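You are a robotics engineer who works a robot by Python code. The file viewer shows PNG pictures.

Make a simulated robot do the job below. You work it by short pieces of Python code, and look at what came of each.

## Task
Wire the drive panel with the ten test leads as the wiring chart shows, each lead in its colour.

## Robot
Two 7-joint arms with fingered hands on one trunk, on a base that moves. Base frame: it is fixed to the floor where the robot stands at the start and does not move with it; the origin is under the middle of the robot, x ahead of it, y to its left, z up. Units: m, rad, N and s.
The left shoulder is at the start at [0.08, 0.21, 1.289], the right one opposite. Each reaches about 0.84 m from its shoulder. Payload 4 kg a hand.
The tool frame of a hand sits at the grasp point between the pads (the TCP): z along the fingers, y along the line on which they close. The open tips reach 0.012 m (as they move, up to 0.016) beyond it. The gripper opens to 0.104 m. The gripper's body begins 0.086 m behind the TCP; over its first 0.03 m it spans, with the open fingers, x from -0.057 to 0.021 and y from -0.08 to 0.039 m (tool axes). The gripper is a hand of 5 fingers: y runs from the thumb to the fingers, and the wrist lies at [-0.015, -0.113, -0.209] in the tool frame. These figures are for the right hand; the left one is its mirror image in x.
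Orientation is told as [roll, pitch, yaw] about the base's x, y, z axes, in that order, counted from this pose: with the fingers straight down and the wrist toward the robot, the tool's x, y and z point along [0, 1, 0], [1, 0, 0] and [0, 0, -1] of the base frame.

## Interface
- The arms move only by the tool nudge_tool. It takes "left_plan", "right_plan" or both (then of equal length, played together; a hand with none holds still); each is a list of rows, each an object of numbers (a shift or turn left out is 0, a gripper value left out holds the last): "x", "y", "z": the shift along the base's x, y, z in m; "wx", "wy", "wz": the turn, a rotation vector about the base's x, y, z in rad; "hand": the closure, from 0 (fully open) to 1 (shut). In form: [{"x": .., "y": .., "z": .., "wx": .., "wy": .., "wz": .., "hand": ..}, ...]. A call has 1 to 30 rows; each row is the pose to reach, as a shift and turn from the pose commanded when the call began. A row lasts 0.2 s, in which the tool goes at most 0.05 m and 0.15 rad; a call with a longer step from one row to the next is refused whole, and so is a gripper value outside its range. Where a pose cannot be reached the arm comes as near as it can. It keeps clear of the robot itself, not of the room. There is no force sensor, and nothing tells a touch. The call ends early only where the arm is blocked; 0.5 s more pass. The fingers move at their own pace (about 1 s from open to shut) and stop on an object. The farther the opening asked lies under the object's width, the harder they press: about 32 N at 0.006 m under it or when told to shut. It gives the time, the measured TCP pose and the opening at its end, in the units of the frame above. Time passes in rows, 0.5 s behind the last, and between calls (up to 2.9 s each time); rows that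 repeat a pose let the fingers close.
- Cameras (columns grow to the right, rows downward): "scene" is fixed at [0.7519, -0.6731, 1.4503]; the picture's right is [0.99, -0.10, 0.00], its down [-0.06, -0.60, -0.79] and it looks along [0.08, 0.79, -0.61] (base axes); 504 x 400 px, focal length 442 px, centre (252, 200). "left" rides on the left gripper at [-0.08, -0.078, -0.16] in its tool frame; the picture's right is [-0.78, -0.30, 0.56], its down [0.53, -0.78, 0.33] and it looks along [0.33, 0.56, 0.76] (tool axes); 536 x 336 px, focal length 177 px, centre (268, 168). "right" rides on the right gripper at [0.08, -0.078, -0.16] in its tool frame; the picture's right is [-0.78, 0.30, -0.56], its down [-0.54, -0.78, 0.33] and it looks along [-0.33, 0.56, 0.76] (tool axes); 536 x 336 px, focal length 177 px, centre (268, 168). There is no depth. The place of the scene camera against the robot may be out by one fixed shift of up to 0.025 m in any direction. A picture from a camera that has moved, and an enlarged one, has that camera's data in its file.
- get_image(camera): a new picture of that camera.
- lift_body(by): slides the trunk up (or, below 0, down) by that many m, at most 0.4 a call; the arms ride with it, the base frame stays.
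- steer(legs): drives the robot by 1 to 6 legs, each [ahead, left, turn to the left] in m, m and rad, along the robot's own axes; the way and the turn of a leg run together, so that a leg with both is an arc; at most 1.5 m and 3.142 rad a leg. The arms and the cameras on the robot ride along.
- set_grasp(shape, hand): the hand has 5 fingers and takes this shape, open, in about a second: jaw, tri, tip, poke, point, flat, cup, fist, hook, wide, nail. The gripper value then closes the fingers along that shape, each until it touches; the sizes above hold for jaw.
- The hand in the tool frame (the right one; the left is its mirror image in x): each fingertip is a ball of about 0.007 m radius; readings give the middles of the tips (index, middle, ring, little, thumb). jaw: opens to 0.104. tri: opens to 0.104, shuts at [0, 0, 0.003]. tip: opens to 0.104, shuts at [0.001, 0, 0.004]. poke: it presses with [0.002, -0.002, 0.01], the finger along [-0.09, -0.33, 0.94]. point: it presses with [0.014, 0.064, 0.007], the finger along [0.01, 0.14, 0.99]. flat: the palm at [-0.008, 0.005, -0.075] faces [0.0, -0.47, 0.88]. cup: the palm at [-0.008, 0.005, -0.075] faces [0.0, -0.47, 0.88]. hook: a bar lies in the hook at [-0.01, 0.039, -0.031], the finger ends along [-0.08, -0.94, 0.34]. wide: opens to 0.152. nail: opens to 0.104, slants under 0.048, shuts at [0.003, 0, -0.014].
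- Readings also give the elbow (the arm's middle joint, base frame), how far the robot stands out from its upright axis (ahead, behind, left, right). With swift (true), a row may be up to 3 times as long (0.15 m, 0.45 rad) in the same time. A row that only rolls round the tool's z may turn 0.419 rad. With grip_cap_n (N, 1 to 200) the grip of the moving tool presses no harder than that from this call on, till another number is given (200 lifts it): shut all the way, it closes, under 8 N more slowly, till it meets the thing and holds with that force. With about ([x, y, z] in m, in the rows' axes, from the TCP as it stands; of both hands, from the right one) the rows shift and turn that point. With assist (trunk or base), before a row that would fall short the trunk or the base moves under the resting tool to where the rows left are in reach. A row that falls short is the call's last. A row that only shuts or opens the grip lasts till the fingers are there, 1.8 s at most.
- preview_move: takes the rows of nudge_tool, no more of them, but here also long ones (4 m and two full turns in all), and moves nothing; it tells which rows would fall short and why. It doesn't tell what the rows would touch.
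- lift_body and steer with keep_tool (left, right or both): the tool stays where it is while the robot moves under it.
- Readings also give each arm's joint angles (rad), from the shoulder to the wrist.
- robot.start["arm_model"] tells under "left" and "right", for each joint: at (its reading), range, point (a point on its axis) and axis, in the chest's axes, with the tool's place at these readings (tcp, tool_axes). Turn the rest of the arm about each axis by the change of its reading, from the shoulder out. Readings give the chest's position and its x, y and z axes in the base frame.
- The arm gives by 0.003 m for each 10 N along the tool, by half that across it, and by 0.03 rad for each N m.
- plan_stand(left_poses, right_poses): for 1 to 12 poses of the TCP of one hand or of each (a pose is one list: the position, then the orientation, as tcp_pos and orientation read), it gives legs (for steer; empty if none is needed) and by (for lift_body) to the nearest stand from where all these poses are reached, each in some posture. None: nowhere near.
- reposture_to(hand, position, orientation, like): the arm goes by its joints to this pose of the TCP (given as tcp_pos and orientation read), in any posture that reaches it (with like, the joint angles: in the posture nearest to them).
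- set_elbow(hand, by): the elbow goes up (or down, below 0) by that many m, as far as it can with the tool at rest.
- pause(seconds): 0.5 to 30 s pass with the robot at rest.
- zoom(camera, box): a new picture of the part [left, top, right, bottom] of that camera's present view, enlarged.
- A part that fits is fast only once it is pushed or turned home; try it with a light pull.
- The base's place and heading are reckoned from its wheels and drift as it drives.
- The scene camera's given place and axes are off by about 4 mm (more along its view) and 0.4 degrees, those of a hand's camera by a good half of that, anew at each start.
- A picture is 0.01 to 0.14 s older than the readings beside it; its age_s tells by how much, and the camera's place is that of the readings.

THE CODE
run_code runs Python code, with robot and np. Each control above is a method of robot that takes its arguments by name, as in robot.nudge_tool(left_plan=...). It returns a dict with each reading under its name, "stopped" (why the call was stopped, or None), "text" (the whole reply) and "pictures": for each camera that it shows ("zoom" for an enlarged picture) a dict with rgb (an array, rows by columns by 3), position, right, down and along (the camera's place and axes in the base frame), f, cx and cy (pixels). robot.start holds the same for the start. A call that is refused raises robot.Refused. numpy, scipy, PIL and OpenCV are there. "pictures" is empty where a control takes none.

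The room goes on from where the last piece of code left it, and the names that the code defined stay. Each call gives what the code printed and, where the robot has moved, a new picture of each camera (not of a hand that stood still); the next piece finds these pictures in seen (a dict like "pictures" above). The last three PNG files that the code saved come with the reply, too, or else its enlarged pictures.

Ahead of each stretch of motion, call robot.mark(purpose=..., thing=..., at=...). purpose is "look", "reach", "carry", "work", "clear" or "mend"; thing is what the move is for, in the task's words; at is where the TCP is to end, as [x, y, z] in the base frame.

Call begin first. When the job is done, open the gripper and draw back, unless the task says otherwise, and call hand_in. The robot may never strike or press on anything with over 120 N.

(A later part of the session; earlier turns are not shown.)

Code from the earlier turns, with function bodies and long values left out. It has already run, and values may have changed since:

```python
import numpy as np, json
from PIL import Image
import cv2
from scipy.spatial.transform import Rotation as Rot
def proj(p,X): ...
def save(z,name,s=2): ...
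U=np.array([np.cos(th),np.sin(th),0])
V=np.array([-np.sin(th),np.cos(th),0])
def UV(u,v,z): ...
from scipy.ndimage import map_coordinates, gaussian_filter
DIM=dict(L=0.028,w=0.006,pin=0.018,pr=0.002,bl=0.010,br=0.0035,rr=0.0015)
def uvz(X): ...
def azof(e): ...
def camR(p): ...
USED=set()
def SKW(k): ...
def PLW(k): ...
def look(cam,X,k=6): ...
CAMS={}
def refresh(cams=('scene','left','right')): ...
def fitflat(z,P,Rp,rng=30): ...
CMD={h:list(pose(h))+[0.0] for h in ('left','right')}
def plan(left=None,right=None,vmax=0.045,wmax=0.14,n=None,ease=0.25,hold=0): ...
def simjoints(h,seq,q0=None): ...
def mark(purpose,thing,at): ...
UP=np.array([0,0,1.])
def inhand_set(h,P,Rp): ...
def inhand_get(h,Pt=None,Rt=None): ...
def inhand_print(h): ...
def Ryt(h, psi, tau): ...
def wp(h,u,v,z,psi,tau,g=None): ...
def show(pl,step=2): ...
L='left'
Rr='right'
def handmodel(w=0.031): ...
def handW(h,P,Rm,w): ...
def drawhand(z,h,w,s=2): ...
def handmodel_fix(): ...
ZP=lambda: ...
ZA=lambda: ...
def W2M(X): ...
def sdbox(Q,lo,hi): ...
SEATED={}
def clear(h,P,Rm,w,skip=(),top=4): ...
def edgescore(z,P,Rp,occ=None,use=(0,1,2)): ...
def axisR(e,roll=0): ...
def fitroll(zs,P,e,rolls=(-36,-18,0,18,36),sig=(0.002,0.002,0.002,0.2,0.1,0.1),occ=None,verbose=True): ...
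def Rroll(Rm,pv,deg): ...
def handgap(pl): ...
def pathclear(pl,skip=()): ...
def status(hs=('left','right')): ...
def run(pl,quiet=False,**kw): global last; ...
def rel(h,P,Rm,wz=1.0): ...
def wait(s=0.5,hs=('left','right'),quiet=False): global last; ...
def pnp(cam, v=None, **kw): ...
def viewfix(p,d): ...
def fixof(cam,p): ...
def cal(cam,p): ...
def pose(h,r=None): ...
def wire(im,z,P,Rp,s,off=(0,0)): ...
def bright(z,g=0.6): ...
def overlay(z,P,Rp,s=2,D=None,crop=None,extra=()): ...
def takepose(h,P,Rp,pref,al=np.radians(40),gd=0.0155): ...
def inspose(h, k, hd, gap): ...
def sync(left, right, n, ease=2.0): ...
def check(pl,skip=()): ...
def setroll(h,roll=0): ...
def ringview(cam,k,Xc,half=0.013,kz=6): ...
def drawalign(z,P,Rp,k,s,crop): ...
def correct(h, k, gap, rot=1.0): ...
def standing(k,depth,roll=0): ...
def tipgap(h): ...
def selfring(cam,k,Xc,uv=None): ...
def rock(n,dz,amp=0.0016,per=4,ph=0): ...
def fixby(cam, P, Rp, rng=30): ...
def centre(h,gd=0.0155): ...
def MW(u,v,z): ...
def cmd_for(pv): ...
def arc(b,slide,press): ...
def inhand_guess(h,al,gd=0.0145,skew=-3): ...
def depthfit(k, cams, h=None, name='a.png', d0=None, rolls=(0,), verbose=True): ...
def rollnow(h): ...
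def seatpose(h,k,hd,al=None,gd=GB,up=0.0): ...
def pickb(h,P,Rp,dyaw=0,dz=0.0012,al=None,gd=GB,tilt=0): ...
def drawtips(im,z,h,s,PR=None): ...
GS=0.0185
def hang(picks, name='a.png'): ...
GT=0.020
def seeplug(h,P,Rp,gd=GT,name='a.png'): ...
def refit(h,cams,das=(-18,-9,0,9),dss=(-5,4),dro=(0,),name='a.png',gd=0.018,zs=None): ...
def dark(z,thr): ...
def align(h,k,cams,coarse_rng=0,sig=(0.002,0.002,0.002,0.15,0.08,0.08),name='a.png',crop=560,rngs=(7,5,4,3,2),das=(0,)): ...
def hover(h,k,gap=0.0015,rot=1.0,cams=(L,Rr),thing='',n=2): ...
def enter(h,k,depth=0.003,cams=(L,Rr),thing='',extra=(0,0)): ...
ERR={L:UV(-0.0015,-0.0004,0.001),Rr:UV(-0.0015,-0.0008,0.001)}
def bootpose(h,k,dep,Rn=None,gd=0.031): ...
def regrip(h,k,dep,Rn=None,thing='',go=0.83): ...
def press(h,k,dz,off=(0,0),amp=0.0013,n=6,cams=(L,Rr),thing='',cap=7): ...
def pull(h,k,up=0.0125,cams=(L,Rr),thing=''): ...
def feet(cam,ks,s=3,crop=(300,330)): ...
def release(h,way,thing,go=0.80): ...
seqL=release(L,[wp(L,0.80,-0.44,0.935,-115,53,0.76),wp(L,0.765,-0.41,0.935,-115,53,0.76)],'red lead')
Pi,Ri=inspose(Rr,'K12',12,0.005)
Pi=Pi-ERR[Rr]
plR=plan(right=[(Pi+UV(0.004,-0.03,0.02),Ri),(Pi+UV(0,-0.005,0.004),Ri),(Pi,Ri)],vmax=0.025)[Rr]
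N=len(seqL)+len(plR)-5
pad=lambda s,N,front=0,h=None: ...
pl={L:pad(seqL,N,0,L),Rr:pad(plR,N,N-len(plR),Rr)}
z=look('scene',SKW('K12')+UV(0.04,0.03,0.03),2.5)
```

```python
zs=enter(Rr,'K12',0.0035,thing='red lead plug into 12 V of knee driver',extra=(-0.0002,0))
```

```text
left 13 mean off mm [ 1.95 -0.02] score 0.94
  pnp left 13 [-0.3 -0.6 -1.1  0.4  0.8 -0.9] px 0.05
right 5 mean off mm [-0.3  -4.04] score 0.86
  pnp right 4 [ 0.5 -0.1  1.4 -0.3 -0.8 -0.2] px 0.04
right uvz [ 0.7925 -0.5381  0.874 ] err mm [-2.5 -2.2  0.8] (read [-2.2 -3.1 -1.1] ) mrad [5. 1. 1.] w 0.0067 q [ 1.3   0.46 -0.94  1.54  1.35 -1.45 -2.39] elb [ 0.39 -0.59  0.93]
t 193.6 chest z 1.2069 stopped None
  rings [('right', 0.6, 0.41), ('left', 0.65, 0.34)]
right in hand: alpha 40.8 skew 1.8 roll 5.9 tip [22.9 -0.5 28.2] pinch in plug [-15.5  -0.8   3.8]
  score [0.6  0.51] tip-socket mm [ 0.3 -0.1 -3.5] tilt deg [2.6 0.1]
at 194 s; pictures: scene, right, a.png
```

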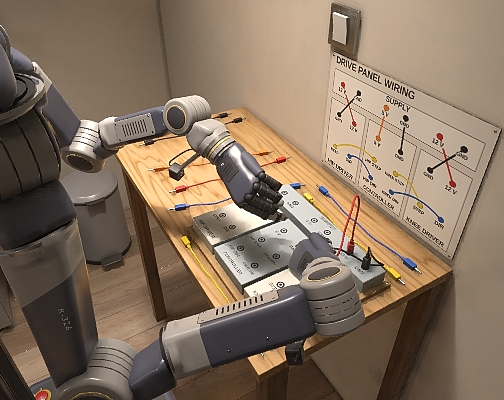

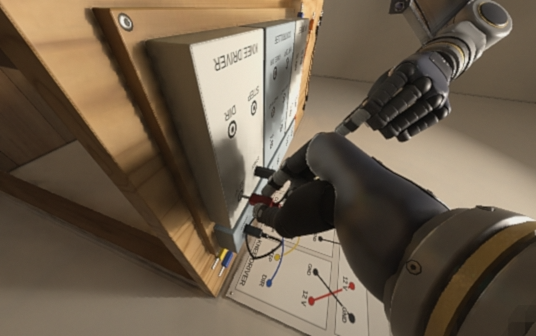

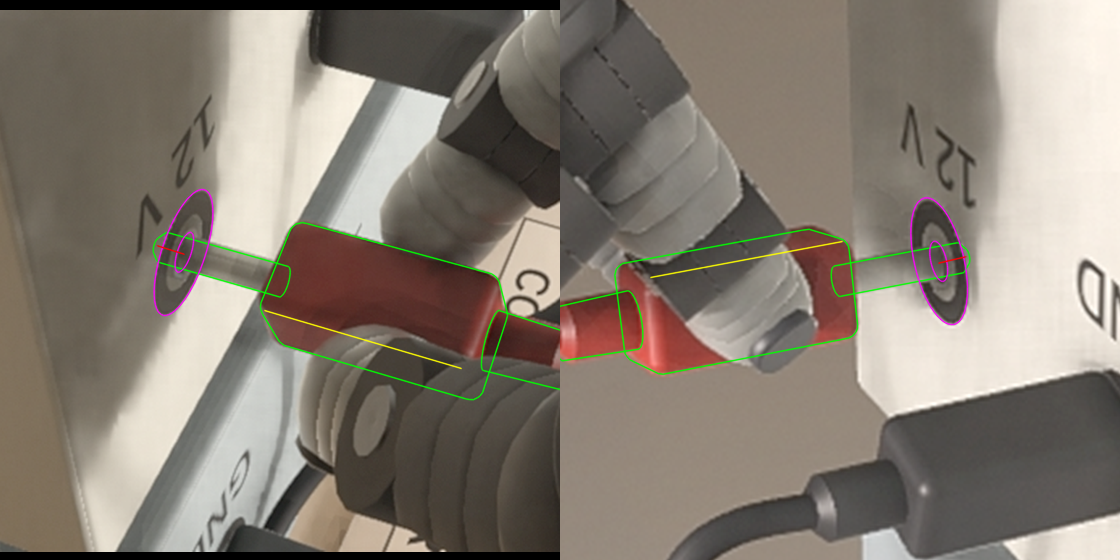

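```python
def push(h,k,dz=0.008,cams=(L,Rr),thing='',cap=10):
    P,Rp=inhand_get(h); e=Rp[:,0]; o=np.array([e[0],e[1],0])*0.028; P0,R0,g=CMD[h]; P0=P0.copy(); mark('work',thing,P0+o-UP*dz)
    run({h:[(P0+o*min(1,(i+1)/2)+d,R0,g) for i,d in enumerate(rock(5,dz,amp=0.0006))]},grip_cap_n=cap)
    pnp(L); pnp(Rr); align(h,k,[h]+[c for c in cams if c!=h],coarse_rng=15); print(tipgap(h))
    P,Rp=inhand_get(h); return float((SKW(k)-P-Rp[:,0]*DIM['pin'])[2])
dep=push(Rr,'K12',thing='red lead plug into 12 V of knee driver')
```

```text
right uvz [ 0.7925 -0.5373  0.8684] err mm [-3.8 -1.4  3.2] (read [-2.  -1.5  4.1] ) mrad [ 5. -3.  1.] w 0.0064 q [ 1.3   0.45 -0.94  1.52  1.34 -1.44 -2.41] elb [ 0.39 -0.59  0.93]
t 194.9 chest z 1.2083 stopped None
left 13 mean off mm [ 1.94 -0.02] score 0.94
  pnp left 13 [-0.4 -0.6 -1.1  0.6  0.9 -0.7] px 0.04
right 5 mean off mm [-1.34  1.98] score 0.9
  pnp right 5 [ 1.4 -0.4 -0.5 -0.   0.4 -0.6] px 0.02
  rings [('right', 0.62, 0.0), ('left', 0.66, 0.33)]
right in hand: alpha 38.9 skew 1.6 roll 3.1 tip [23.5 -0.  27.2] pinch in plug [-15.5  -0.6   4.5]
  score [0.47 0.41] tip-socket mm [ 0.2 -0.1 -9.5] tilt deg [ 0.9 -0.6]
(22.8, [0.0008, 0.0108, 0.0042], [0.0025, -0.0119, 0.0032], 0.0064)
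at 195 s; pictures: scene, right, a.png
```

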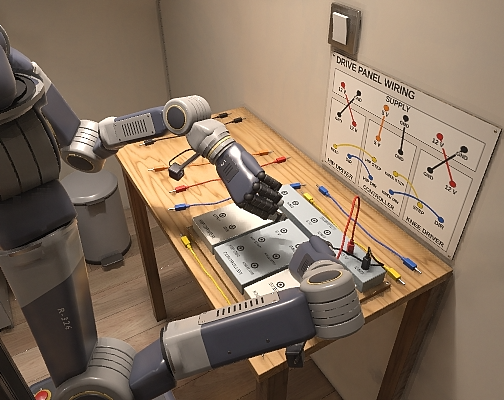

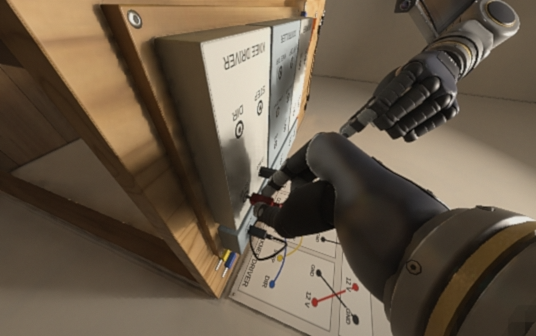

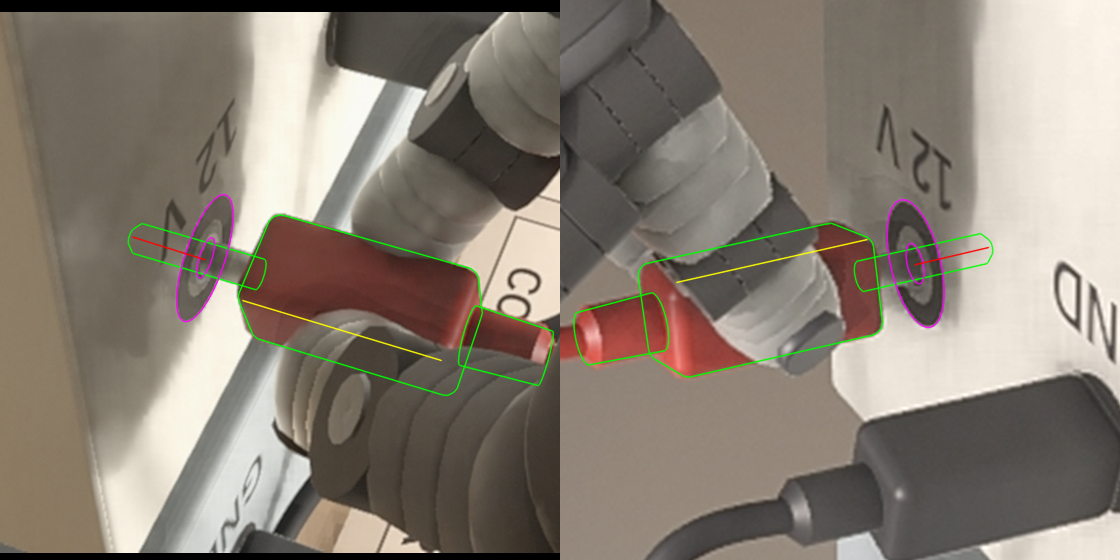

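```python
ERR[Rr]=UV(-0.0025,-0.002,0.001)
def shift(h,k,dep,cams=(L,Rr),thing='',Rn=None):
    seq=regrip(h,k,dep,Rn); mark('work',thing,seq[-1][0]); run({h:seq},grip_cap_n=7)
    pnp(L); pnp(Rr); print(tipgap(h)); d,P,Rp=depthfit(k,[h]+[c for c in cams if c!=h],h,rolls=(ROLL[0],)); inhand_print(h); return d
ROLL=[rollnow(Rr)]
dep=shift(Rr,'K12',dep,thing='red lead plug into 12 V of knee driver')
```

```text
right uvz [ 0.7973 -0.5343  0.8837] err mm [-2.5  0.3  1.5] (read [-0.9 -0.2  1. ] ) mrad [4. 1. 2.] w 0.0 q [ 1.28  0.48 -0.93  1.54  1.35 -1.45 -2.35] elb [ 0.39 -0.59  0.94]
t 198.8 chest z 1.2083 stopped None
left 13 mean off mm [1.93 0.02] score 0.94
  pnp left 13 [-0.4 -0.7 -1.1  0.5  0.3 -0.3] px 0.03
right 9 mean off mm [-0.97  1.12] score 0.91
  pnp right 8 [ 0.9 -1.5  0.   0.7 -0.3 -1.5] px 0.02
(17.1, [0.0013, 0.0066, 0.0043], [0.0002, -0.0104, 0.0032], 0.0)
  depth mm 9.6 lateral [-0.5  0.4] tilt [ 1.5 -1.3] face az 16 score 0.46
right in hand: alpha 39.4 skew 0.7 roll 4.2 tip [38.9 -0.6 33.7] pinch in plug [-32.2  -0.8   1. ]
at 199 s; pictures: scene, right, a.png
```

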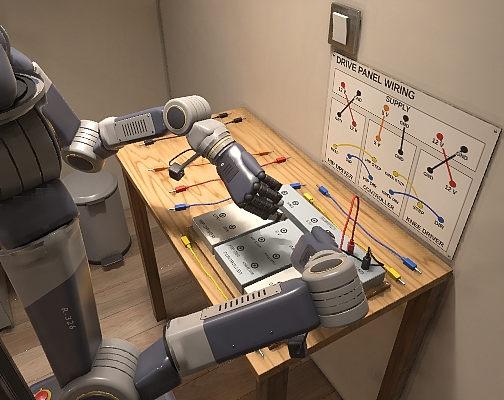

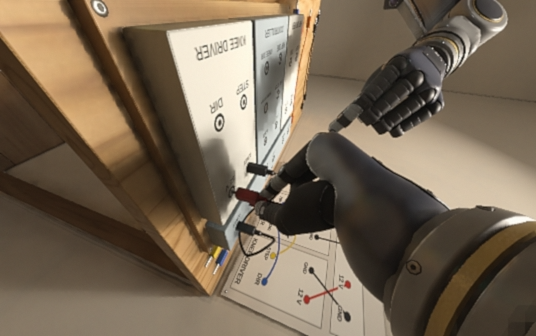

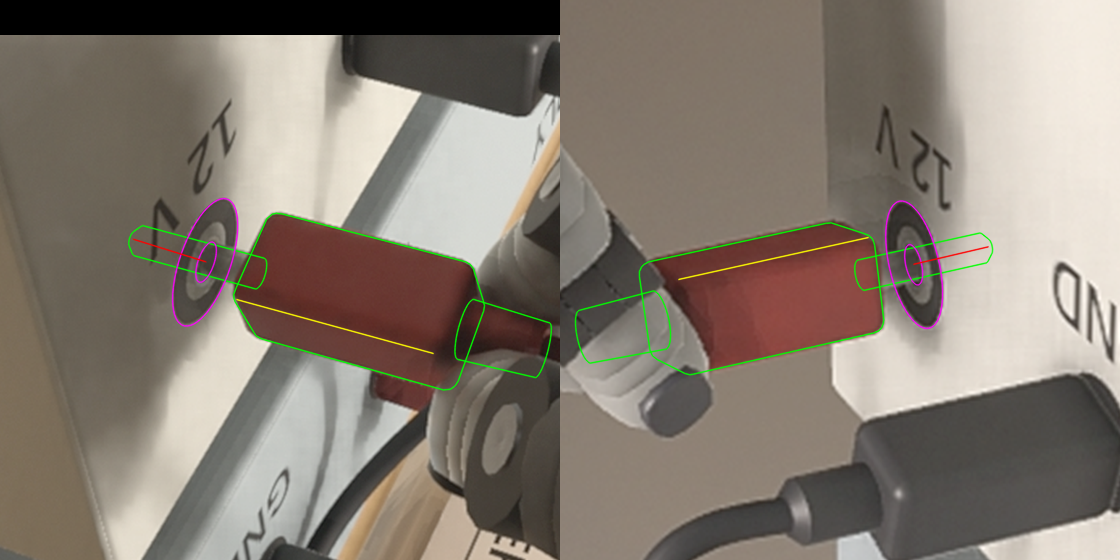

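```python
dep=press(Rr,'K12',0.0185,off=(0.0006,-0.0018),n=7,thing='red lead plug into 12 V of knee driver')
```

```text
right uvz [ 0.7983 -0.5359  0.87  ] err mm [-2.1  0.5  6.3] (read [ 0.  -0.9  6.3] ) mrad [11. -6.  1.] w 0.0 q [ 1.3   0.47 -0.96  1.5   1.37 -1.42 -2.41] elb [ 0.39 -0.59  0.94]
t 200.8 chest z 1.2087 stopped None
left 13 mean off mm [0.19 2.07] score 0.94
  pnp left 13 [ 0.8 -2.6 -0.7  1.2  0.6 -1.3] px 0.05
right 6 mean off mm [-0.22 -0.55] score 0.89
  pnp right 5 [ 0.2 -2.   0.7  1.4 -0.8 -0.4] px 0.03
  depth mm 15.9 lateral [-0.1 -0.1] tilt [ 0.1 -0.3] face az 16 score 0.87
right in hand: alpha 37.7 skew 1.8 roll 3.5 tip [33.8  0.7 29.2] pinch in plug [-27.4   1.    1.4]
(18.8, [0.0004, 0.0095, 0.0042], [-0.0037, -0.0088, 0.0028], 0.0)
at 201 s; pictures: scene, right, a.png
```

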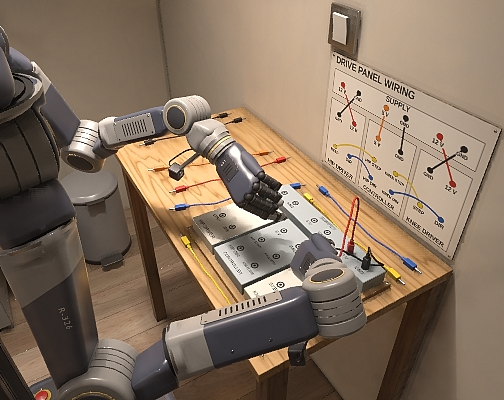

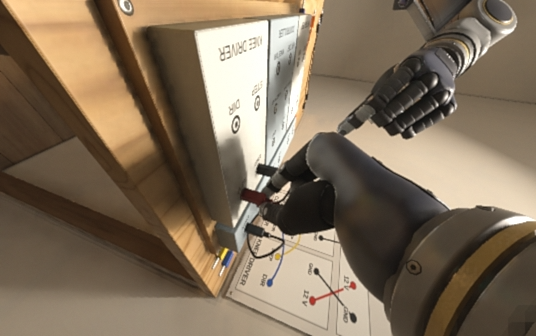

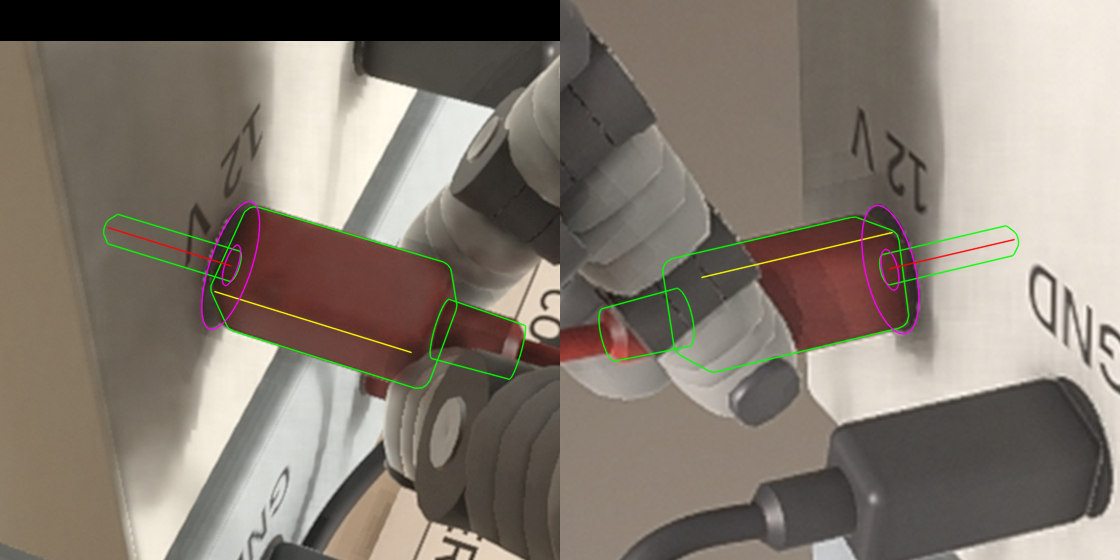

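```python
dep=pull(Rr,'K12',0.009,thing='red plug in 12 V of knee driver')
Image.fromarray(np.vstack([feet(L,['K12','S12c','SGc','KG']),feet(Rr,['K12','S12c','SGc','KG'])])).save('b.png')
```

```text
right uvz [ 0.797  -0.5369  0.8722] err mm [-3.4 -0.5 -0.5] (read [-1.9 -0.7 -0.1] ) mrad [1. 5. 4.] w 0.0 q [ 1.29  0.48 -0.95  1.52  1.36 -1.44 -2.38] elb [ 0.39 -0.59  0.94]
t 201.7 chest z 1.2082 stopped None
left 13 mean off mm [-0.05  2.24] score 0.94
  pnp left 13 [ 0.9 -2.8 -0.7  1.7  0.9 -1. ] px 0.04
right 7 mean off mm [-1.44 -0.91] score 0.9
  pnp right 6 [ 1.3 -1.1  0.7 -0.  -1.6 -2.2] px 0.04
  depth mm 15.8 lateral [-0.  -0.2] tilt [-0.2  0.1] face az 15 score 0.76
right in hand: alpha 38.4 skew 2.6 roll 3.2 tip [35.   1.4 31.1] pinch in plug [-28.1   1.3   1.7]
(20.0, [0.0017, 0.0103, 0.0065], [-0.0034, -0.0087, 0.0031], 0.0)
at 202 s; pictures: scene, a.png, b.png
```

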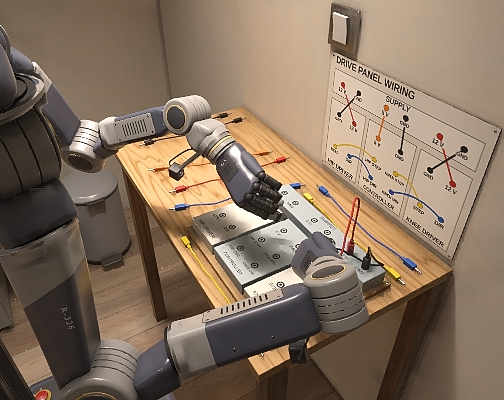

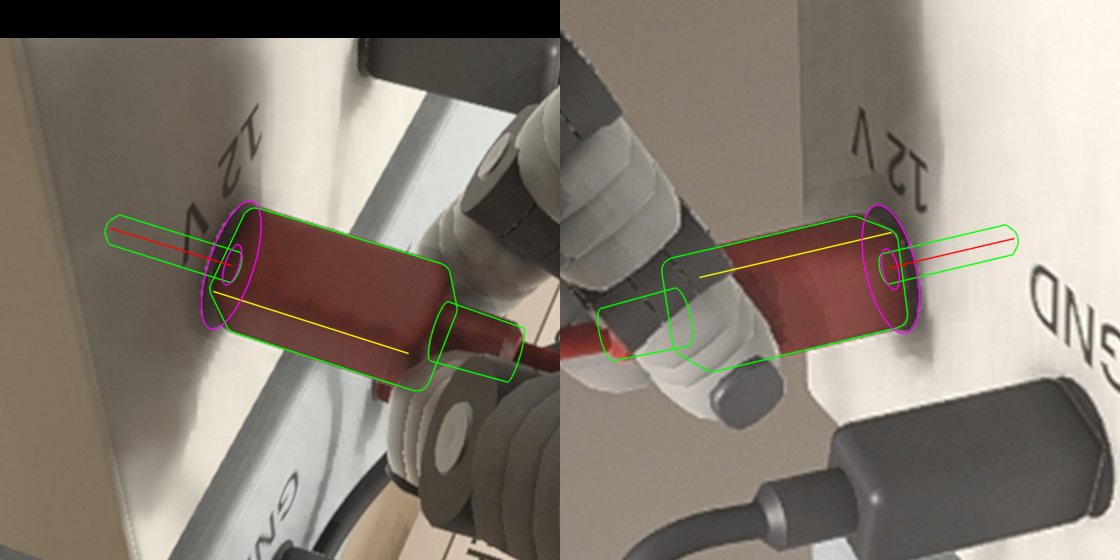

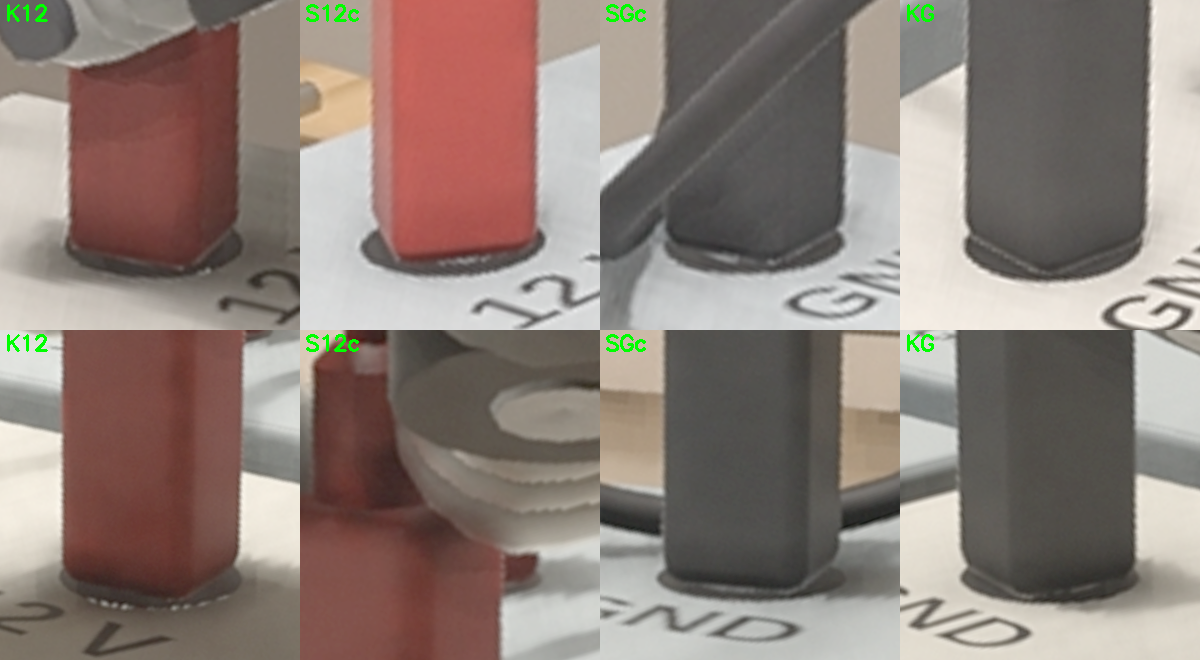

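```python
SEATED['K12']='red'; USED.add('K12')
def lying(k,cam='scene',rng=25,das=(0,),name='a.png'):
    P,Rp=PLW(k); z=look(cam,P-Rp[:,0]*0.01,6); best=None
    for da in das:
        o=fitflat(z,P,Rot.from_euler('z',np.radians(da)).as_matrix()@Rp,rng); sc=edgescore(z,o[0],o[1])
        if best is None or sc>best[0]: best=(sc,o)
    P2,Rp2=best[1][:2]; print(k,uvz(P2),'az %.1f'%azof(Rp2[:,0]),'moved mm',np.round(1000*uvz(P2-P)[:2],1),'score %.2f'%best[0])
    Image.fromarray(overlay(z,P2,Rp2,s=2,crop=600)).save(name); return P2,Rp2
PY,RY=lying('y2l')
for dy in (0,8,15):
    for t in (0,3,6):
        Pg,Rg=pickb(Rr,PY,RY,dy,tilt=t,gd=GS); Pg[2]=0.8105; Pg=Pg+U*0.001
        print(dy,t,clear(Rr,Pg,Rg,0.019,top=3))
```

```text
y2l [ 0.9379 -0.2591  0.8057] az 91.2 moved mm [ 0.1 -0.1] score 0.71
0 0 [(-4.9, 'blocks', 'thumb prox'), (-2.6, 'blocks', 'thenar'), (-1.8, 'plate', 'thumb tip')]
0 3 [(-2.7, 'blocks', 'thumb prox'), (-1.1, 'plate', 'thumb tip'), (0.0, 'blocks', 'thenar')]
0 6 [(-1.0, 'blocks', 'thumb prox'), (-0.2, 'plate', 'thumb tip'), (2.4, 'blocks', 'thumb tip')]
8 0 [(-1.4, 'blocks', 'thumb prox'), (-1.0, 'plate', 'thumb tip'), (-0.6, 'blocks', 'thenar')]
8 3 [(-0.3, 'plate', 'thumb tip'), (0.7, 'blocks', 'thumb prox'), (2.3, 'blocks', 'thenar')]
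8 6 [(0.5, 'plate', 'thumb tip'), (2.4, 'blocks', 'thumb prox'), (4.4, 'blocks', 'thumb tip')]
15 0 [(0.1, 'plate', 'thumb tip'), (2.3, 'blocks', 'thumb prox'), (2.5, 'blocks', 'thenar')]
15 3 [(0.7, 'plate', 'thumb tip'), (4.1, 'blocks', 'thumb prox'), (5.0, 'plate', 'thumb prox')]
15 6 [(1.5, 'plate', 'thumb tip'), (5.7, 'blocks', 'thumb prox'), (6.7, 'blocks', 'thumb tip')]
at 202 s; pictures: a.png
```

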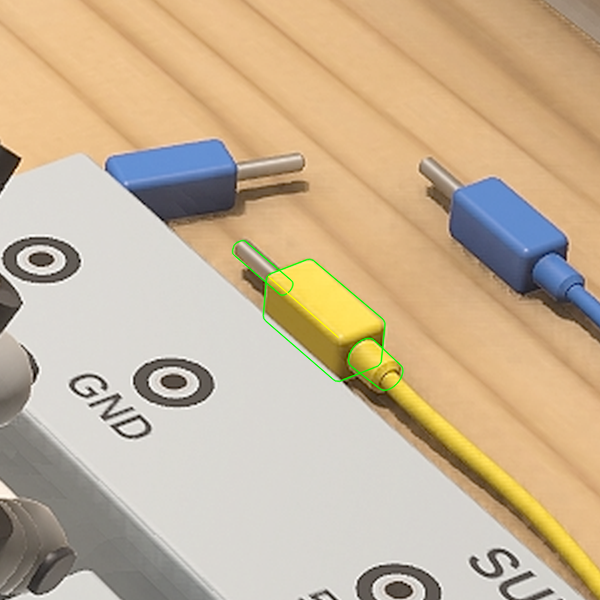

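```python
Pg,Rg=pickb(Rr,PY,RY,12,tilt=4,gd=GS); Pg[2]=0.8105; Pg=Pg+U*0.002
seqR=release(Rr,[wp(Rr,0.745,-0.54,0.96,98,50,0.8),wp(Rr,0.75,-0.47,1.02,75,35,0.8),wp(Rr,0.85,-0.35,0.99,35,-5,0.81),(Pg+UV(0.002,0,0.07),Rg,0.82),(Pg+UV(0.002,0,0.035),Rg,0.82)],'')
plL=plan(left=[wp(L,0.73,-0.30,0.96,-108,53,0.72),wp(L,0.70,-0.13,0.95,-100,53,0.70)],n=14)[L]
N=len(seqR); pl={Rr:seqR,L:pad(plL,N,2,L)}; print(N); check(pl,skip=('K12',)); show({Rr:seqR},3)
```

```text
25
right min margin 0.32 max err 0.0 max dq 0.31
left min margin 0.35 max err 0.0 max dq 0.12
hand gap 0.064
right tightest ((6.3, 'KG', 'index tip'), 0)
left tightest ((81.6, 'blocks', 'thumb tip'), 0)
tcp dist [0.145 0.151 0.184 0.22  0.23  0.238 0.254 0.277 0.27  0.268 0.284 0.299
 0.304]
right max step 0.038 0.139
left max step 0.024 0.025
['every row is in reach']
right min margin 0.32 max err 0.0 max dq 0.31
   [ 0.8   -0.536  0.873] [ 1.26  0.47 -0.92  1.51  1.34 -1.44 -2.38  0.    0.57]
   [ 0.79  -0.539  0.882] [ 1.25  0.43 -0.84  1.56  1.3  -1.51 -2.37  0.    0.5 ]
   [ 0.745 -0.539  0.969] [ 1.28  0.44 -0.72  1.88  1.31 -1.68 -1.99  0.    0.32]
   [ 0.75  -0.472  1.02 ] [ 1.06  0.66 -0.86  2.12  1.04 -1.59 -1.09  0.    0.42]
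   [ 0.778 -0.418  1.014] [ 0.87  0.89 -0.99  1.97  0.97 -1.5  -0.45  0.    0.51]
   [ 0.83  -0.368  0.998] [ 0.65  1.05 -1.04  1.66  1.   -1.4  -0.01  0.    0.61]
   [ 0.891 -0.317  0.965] [ 0.45  1.06 -0.99  1.29  1.07 -1.22  0.19  0.    0.78]
   [ 0.943 -0.28   0.886] [ 0.26  0.95 -0.82  0.87  1.17 -0.97  0.17  0.    0.83]
   [ 0.943 -0.28   0.846] [ 0.21  0.89 -0.73  0.77  1.16 -0.92  0.06  0.    0.73]
at 202 s; pictures: scene
```

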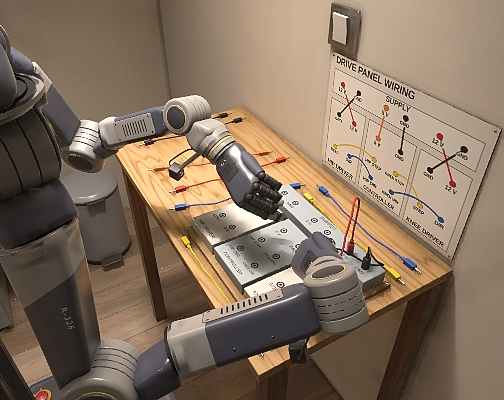

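```python
seqR=release(Rr,[wp(Rr,0.752,-0.54,0.945,99,50,0.8)],'')
mark('clear','red lead',seqR[-1][0]); run({Rr:seqR},quiet=True)
right=[wp(Rr,0.755,-0.47,1.015,75,35,0.8),wp(Rr,0.85,-0.35,0.99,35,-5,0.81),(Pg+UV(0.002,0,0.07),Rg,0.82),(Pg+UV(0.002,0,0.035),Rg,0.82)]
plR=plan(right=right)[Rr]; plL=plan(left=[wp(L,0.73,-0.30,0.96,-108,53,0.72),wp(L,0.70,-0.13,0.95,-100,53,0.70)],n=11)[L]
pl={Rr:plR,L:pad(plL,len(plR),0,L)}; print('gap',handgap(pl))
if handgap(pl)>0.03:
    mark('reach','yellow lead',Pg); run(pl); pnp(Rr); pnp(L)
    z=look(Rr,PY,5); P2,Rp2,e,sc=fitflat(z,PY,RY,25); print(uvz(P2),azof(Rp2[:,0]),e,sc)
    Image.fromarray(overlay(z,P2,Rp2,s=2)).save('a.png')
```

```text
gap 0.06
right uvz [ 0.9415 -0.2834  0.8454] err mm [-1.5 -3.3 -0.1] (read [-0.5 -1.2  1.1] ) mrad [-0. -1.  1.] w 0.0193 q [ 0.17  0.85 -0.57  0.8   1.04 -0.97  0.04] elb [ 0.58 -0.51  1.  ]
left uvz [ 0.6989 -0.1295  0.9517] err mm [-1.1  0.5  1.7] (read [2.  1.  1.7] ) mrad [ 0. -4. -0.] w 0.0284 q [ 0.83 -0.1  -0.52  2.22  0.94 -1.61 -2.1 ] elb [ 0.34 -0.08  0.91]
t 209.0 chest z 1.2102 stopped None
right 2 mean off mm [ 0.15 -1.8 ] score 0.84
  pnp right 1 [-0.1  1.7  0.4  0.   0.1 -0.5] px 0.01
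left 16 mean off mm [ 1.95 -1.36] score 0.92
  pnp left 16 [-0.1 -0.5 -0.4  1.8  0.7  1.6] px 0.02
[ 0.9376 -0.2593  0.8057] 89.25384455398898 0.2764045663876367 5.252855571202259
at 209 s; pictures: scene, right, left, a.png
```

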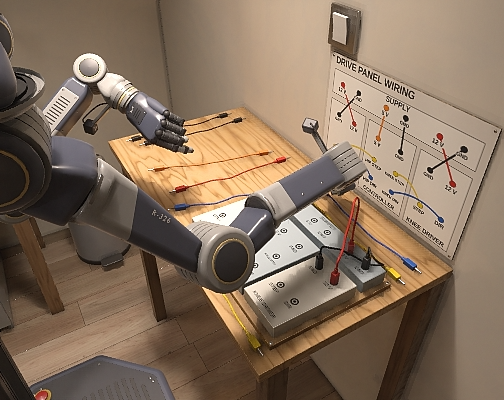

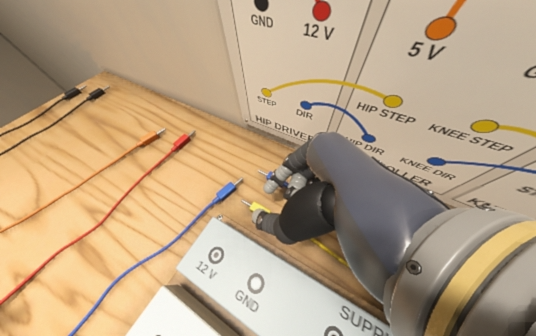

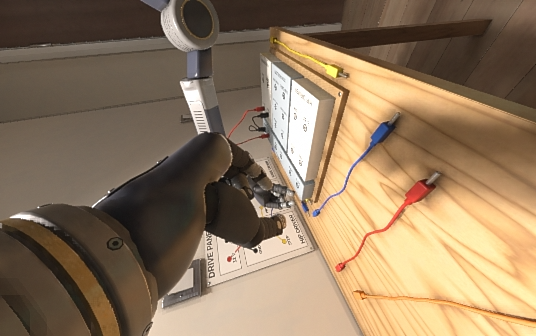

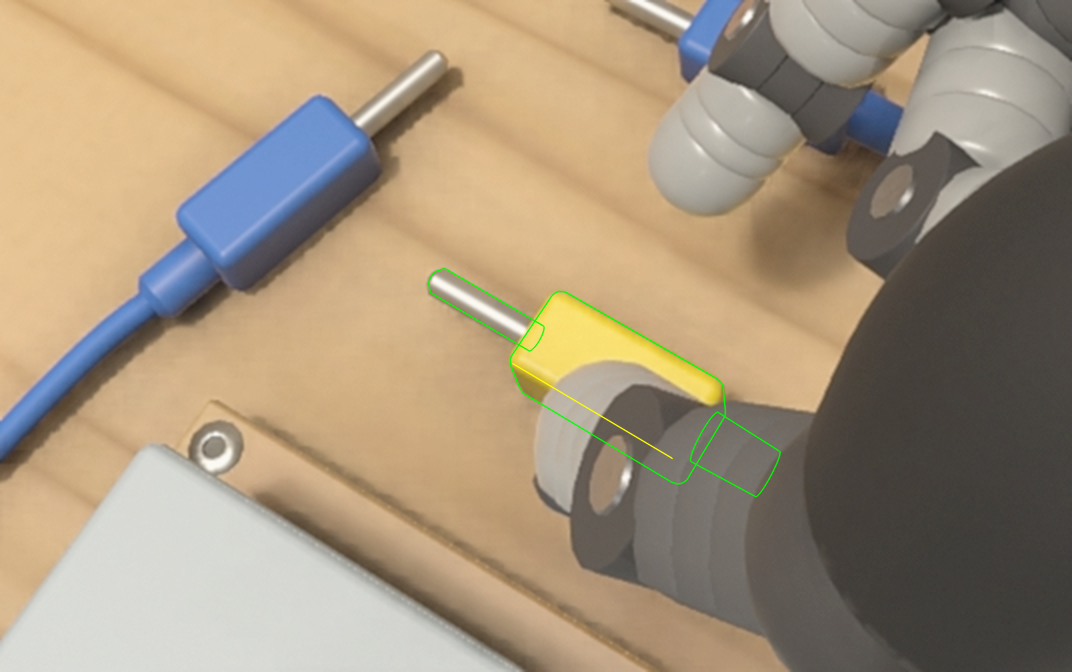

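```python
Pc=Pg+UV(0.001,0.002,0); Pc[2]=0.8095
mark('reach','yellow lead',Pc)
run(plan(right=[(Pc+UV(0.001,0,0.012),Rg,0.82),(Pc,Rg,0.82)],vmax=0.015))
z=look(Rr,P2,5); P3,Rp3,e,sc=fitflat(z,P2,RY,25); inhand_set(Rr,P3,Rp3); inhand_print(Rr); print(uvz(P3),tipgap(Rr),'centre',np.round(1000*uvz(centre(Rr,GS)),1))
Image.fromarray(drawtips(overlay(z,P3,Rp3,s=2),z,Rr,2)).save('a.png')
```

```text
right uvz [ 0.9411 -0.2805  0.8111] err mm [-0.9 -2.4  1.6] (read [ 0.2 -0.6  3.2] ) mrad [ 3. -1. -0.] w 0.0193 q [ 0.13  0.83 -0.55  0.7   1.08 -0.9  -0.06] elb [ 0.58 -0.5   1.  ]
t 210.1 chest z 1.2103 stopped None
right in hand: alpha 36.2 skew 13.5 roll 4.0 tip [25.6  4.1 25.7] pinch in plug [-17.2  -2.3   2.9]
[ 0.9364 -0.2609  0.8057] (33.9, [0.0005, 0.0153, 0.0041], [0.0009, -0.0186, 0.0035], 0.0193) centre [-2.9 -1.1 -3.3]
at 210 s; pictures: scene, right, a.png
```

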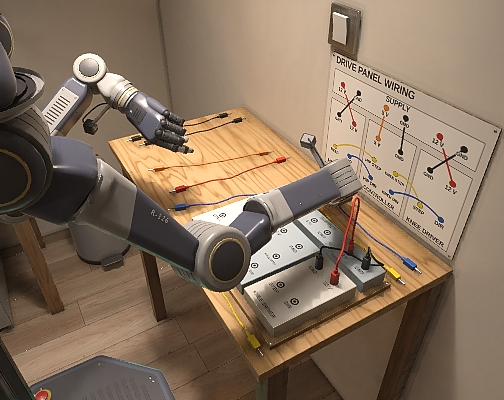

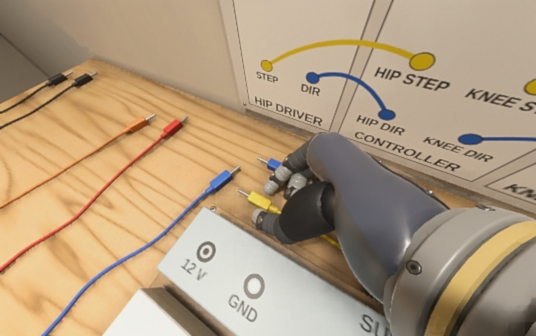

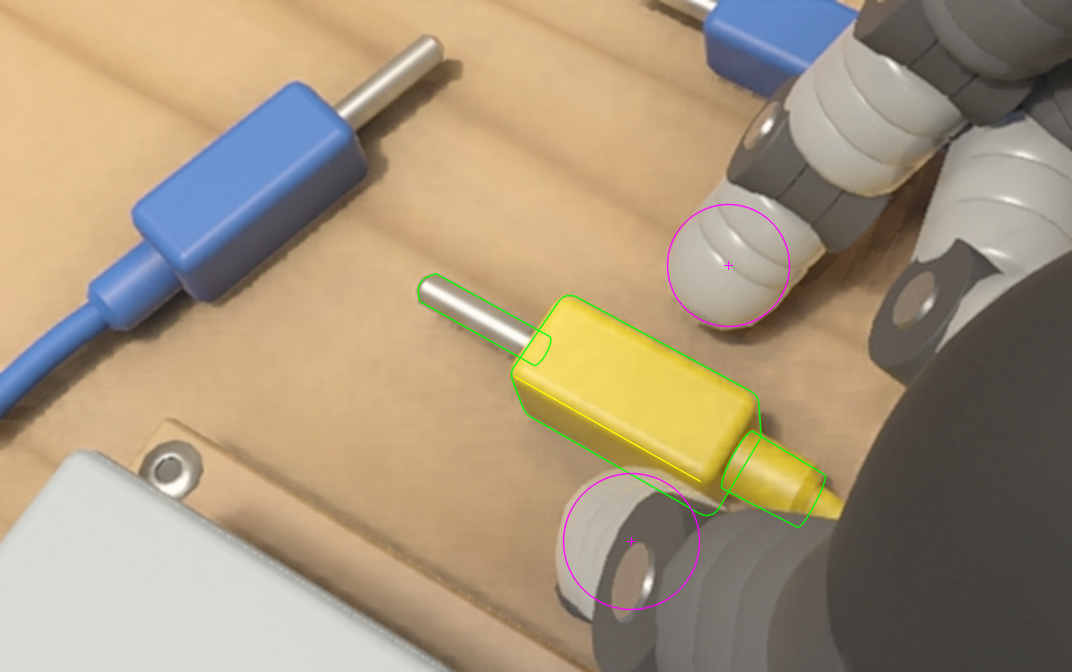

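```python
P0=CMD[Rr][0]+UV(-0.001,0,0); R0_=CMD[Rr][1]
mark('reach','yellow lead',P0)
run({Rr:[(P0,R0_,1.0)]*4},grip_cap_n=7); print(tipgap(Rr))
inhand_guess(Rr,37,0.017,4); refit(Rr,[Rr],das=(0,),dss=(-5,0,7))
right=[(P0+UV(0.002,0,0.04),R0_),wp(Rr,0.945,-0.31,0.92,10,-10),wp(Rr,0.945,-0.36,1.0,12,25),wp(Rr,0.92,-0.38,1.07,30,48),wp(Rr,0.84,-0.375,1.115,65,53),wp(Rr,0.77,-0.37,1.115,90,53)]
pl=plan(right=right); check(pl)
```

```text
right uvz [ 0.9415 -0.2785  0.8129] err mm [ 0.5 -0.4  3.4] (read [ 1.1 -0.2  3. ] ) mrad [ 6. -6. -2.] w 0.0084 q [ 0.13  0.83 -0.55  0.7   1.08 -0.9  -0.06] elb [ 0.58 -0.51  0.99]
t 211.9 chest z 1.2103 stopped None
(22.8, [0.0012, 0.012, 0.0036], [-0.0001, -0.0108, 0.003], 0.0084)
  scores [0.62, 0.53, 0.52]
right in hand: alpha 37.5 skew 3.4 roll -4.9 tip [26.5  0.5 24.5] pinch in plug [-17.1   1.9  -1.2]
right min margin 0.4 max err 0.0 max dq 0.17
hand gap 0.146
right tightest ((4.7, 'plate', 'thumb tip'), 0)
tcp dist [0.315 0.3   0.3   0.309 0.325 0.342 0.352 0.353 0.342 0.325 0.308 0.3  ]
right max step 0.029 0.139
['every row is in reach']
at 212 s; pictures: scene, right, a.png
```

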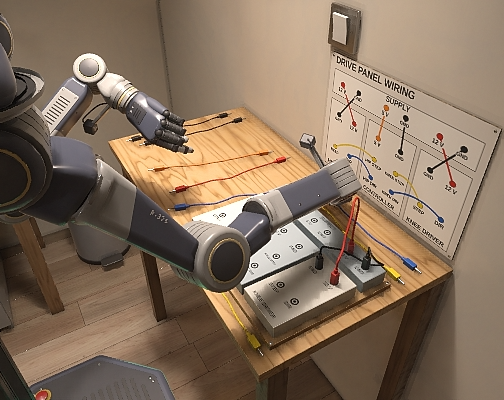

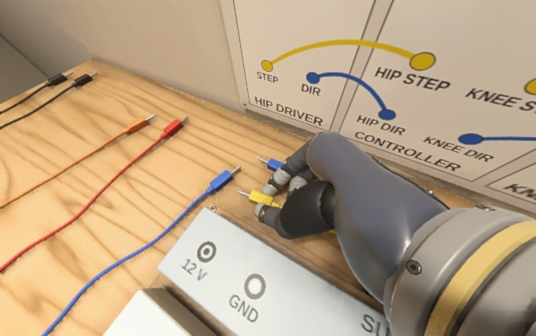

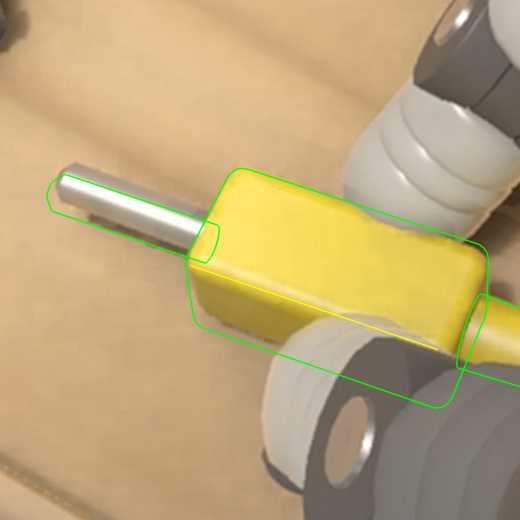

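```python
def cmask(rgb,col):
    hsv=cv2.cvtColor(np.ascontiguousarray(rgb),cv2.COLOR_RGB2HSV).astype(float); H,S,Vv=hsv[...,0]*2,hsv[...,1]/255,hsv[...,2]/255
    return {'yellow':(H>40)&(H<65)&(S>0.6),'blue':(H>195)&(H<245)&(S>0.35),'red':((H<14)|(H>345))&(S>0.5),'orange':(H>14)&(H<34)&(S>0.7),'black':(Vv<0.28)&(S<0.45)}[col].astype(np.float32)
def findhang(hold,col,cams,off=None,name='a.png',span=0.06):
    Pt,Rt=pose(hold); hv=Rt[:,2]*[1,1,0]; hv/=np.linalg.norm(hv); X0=Pt+(hv*0.06-UP*0.196 if off is None else off)
    a=np.arange(-span,span,0.002); g=np.stack(np.meshgrid(a,a,np.arange(-0.03,0.03,0.002),indexing='ij'),-1).reshape(-1,3)+X0; sc=np.ones(len(g))
    for c in cams:
        z=look(c,X0,3 if c=='scene' else 2); px=z['f']/((X0-z['position'])@z['along'])/1000; m=gaussian_filter(cmask(z['rgb'],col),2.5*px); t=0
        for dz in (-0.008,0,0.008):
            uv=proj(z,g+UP*dz); t=t+map_coordinates(m,[uv[:,1],uv[:,0]],order=1)
        sc*=t/3
    X=g[sc.argmax()]; print('  blob',uvz(X),round(float(sc.max()),2))
    return hang({c:tuple(proj(cal(c,CAMS[c]),X)) for c in cams},name)
mark('carry','yellow lead',right[-1][0])
run(pl,grip_cap_n=8); print(tipgap(Rr))
PH,RH=findhang(Rr,'yellow',['scene',Rr])
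z=look('scene',UV(0.82,-0.37,1.0),2.2); save(z,'b.png',1.5)
```

```text
right uvz [ 0.7682 -0.3699  1.1147] err mm [-1.8  0.1 -0.3] (read [ 0.2  0.  -1.1] ) mrad [ 0. -1.  0.] w 0.0078 q [ 0.98  1.13 -1.07  2.18  1.17 -1.18 -0.9 ] elb [ 0.51 -0.7   1.07]
t 217.1 chest z 1.2079 stopped None
(24.4, [0.0012, 0.012, 0.0036], [-0.0004, -0.0123, 0.0029], 0.0078)
  blob [ 0.8472 -0.3763  0.9187] 0.92
  rolls [(8, np.float64(0.64)), (9, np.float64(0.59)), (-37, np.float64(0.58)), (9, np.float64(0.58)), (-38, np.float64(0.56))]
hanging plug [ 0.8407 -0.376   0.9058] dir [ 0.0144  0.0087 -0.9999] face az 82 miss mm [1.1 1.1]
at 221 s; pictures: scene, right, a.png, b.png
```

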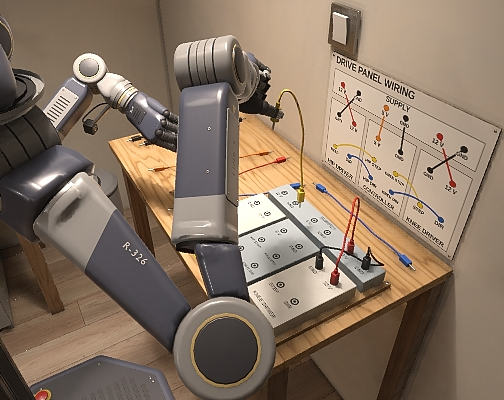

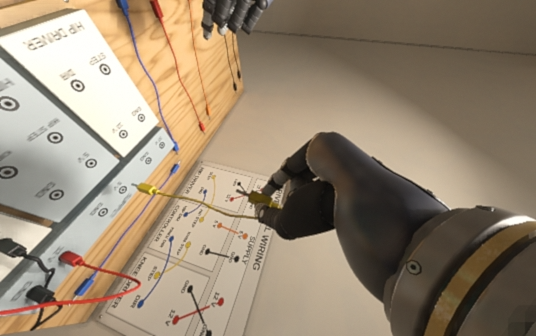

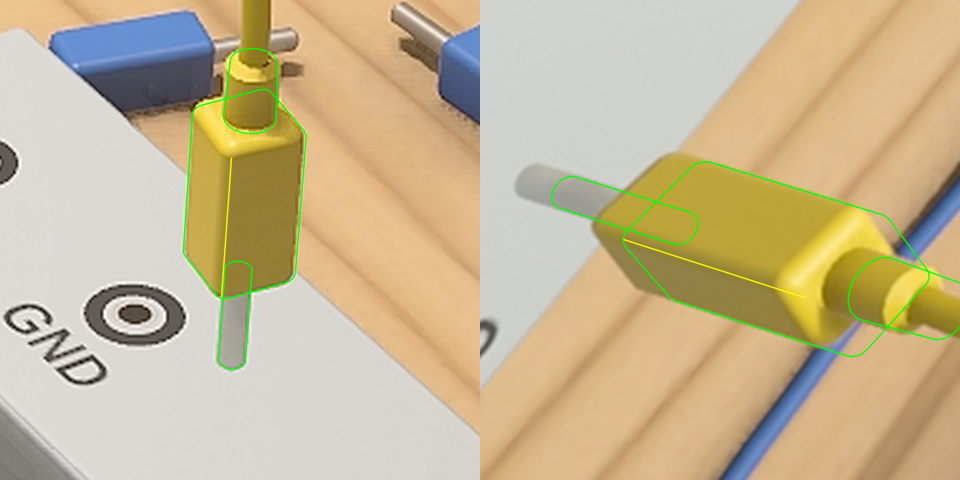

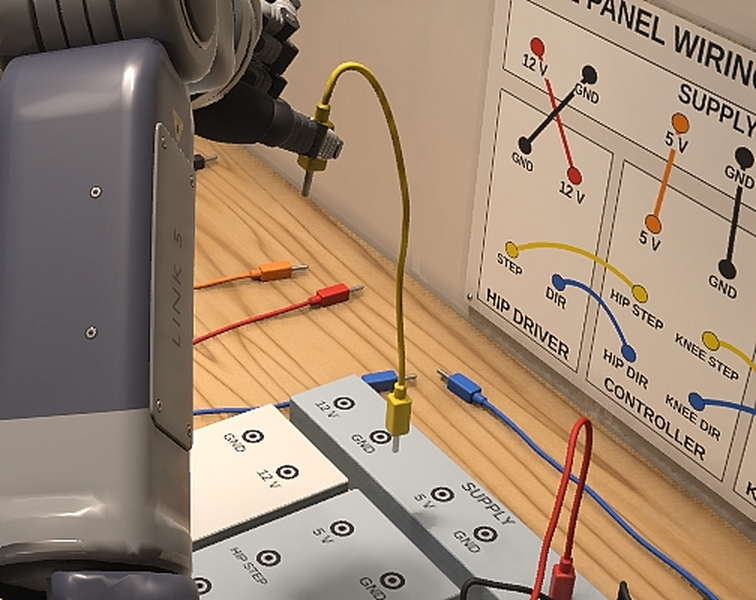

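```python
refresh(); pnp(Rr)
X=PH+UP*0.0125; PH,RH=hang({c:tuple(proj(cal(c,CAMS[c]),X)) for c in ('scene',Rr)})
Pt,Rt,hv=takepose(L,PH,RH,-10,al=np.radians(38),gd=GT); Pt=Pt-UP*0.0035-ERR[L]*[1,1,0]; print(uvz(Pt),azof(hv))
pl=plan(left=[(Pt-hv*0.055+UP*0.008+V*0.012,Rt,0.70),(Pt-hv*0.025,Rt,0.70),(Pt,Rt,0.70)],vmax=0.04); check(pl)
```

```text
right 13 mean off mm [-1.57 -0.88] score 0.95
  pnp right 13 [ 0.4 -0.1  1.5  0.7 -1.5 -1.7] px 0.03
  rolls [(10, np.float64(0.73)), (7, np.float64(0.73)), (6, np.float64(0.72)), (-35, np.float64(0.63)), (-36, np.float64(0.6))]
hanging plug [ 0.8351 -0.3773  0.9062] dir [-0.0065  0.0066 -1.    ] face az 80 miss mm [0.2 0.2]
[ 0.8351 -0.3767  0.9254] -10.19468995439217
left min margin 0.35 max err 0.0 max dq 0.16
hand gap 0.058
left tightest ((72.1, 'blocks', 'thumb tip'), 9)
tcp dist [0.294 0.241 0.198 0.181 0.198]
left max step 0.038 0.005
['every row is in reach']
at 221 s; pictures: scene, a.png
```

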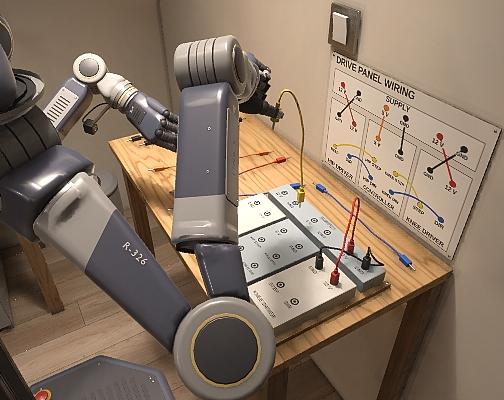

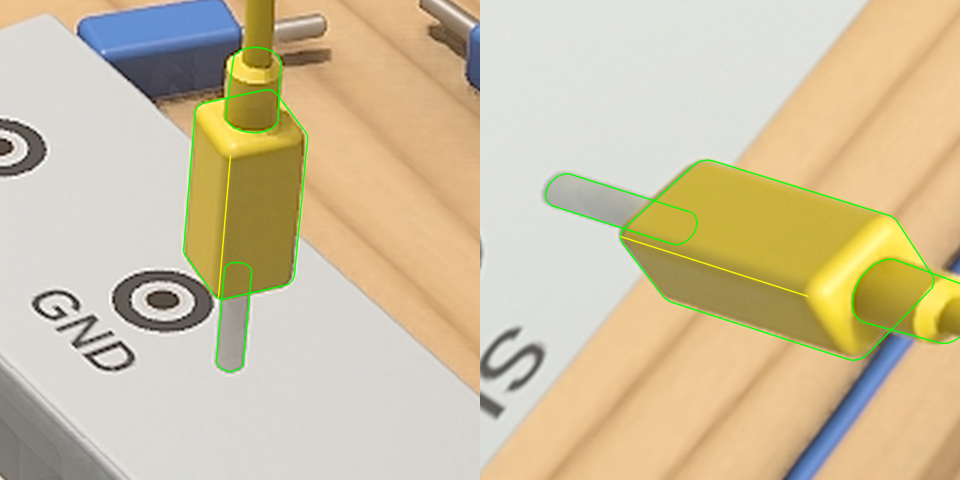

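```python
Pt=Pt+U*0.002
pl=plan(left=[(Pt-hv*0.055+UP*0.008+V*0.012,Rt,0.70),(Pt-hv*0.025,Rt,0.70),(Pt,Rt,0.70)],vmax=0.04)
mark('reach','yellow lead, second plug',Pt)
run(pl); pnp(L)
PH,RH=seeplug(L,PH+U*0.002,RH)
z=look('scene',PH,6); Image.fromarray(overlay(z,PH,RH,s=2,crop=500)).save('b.png')
```

```text
left uvz [ 0.8343 -0.3774  0.9278] err mm [-2.8 -0.7  2.4] (read [-1.5 -0.9  2.1] ) mrad [2. 1. 2.] w 0.0285 q [ 0.1   0.62 -0.92  1.53  0.56 -0.85 -1.19] elb [ 0.53 -0.01  0.96]
t 223.9 chest z 1.2087 stopped None
left 15 mean off mm [-0.91  1.21] score 0.95
  pnp left 15 [ 0.9 -1.2 -0.  -0.  -0.2 -0.4] px 0.05
left in hand: alpha 36.0 skew -0.6 roll -4.0 tip [-32.   -1.5  25.3] pinch in plug [-22.4  -0.7   1.5]
  rms 0.58 at [ 0.8356 -0.3775  0.9033] centre [-0.6  0.1 -1.9]
at 230 s; pictures: scene, left, a.png, b.png
```

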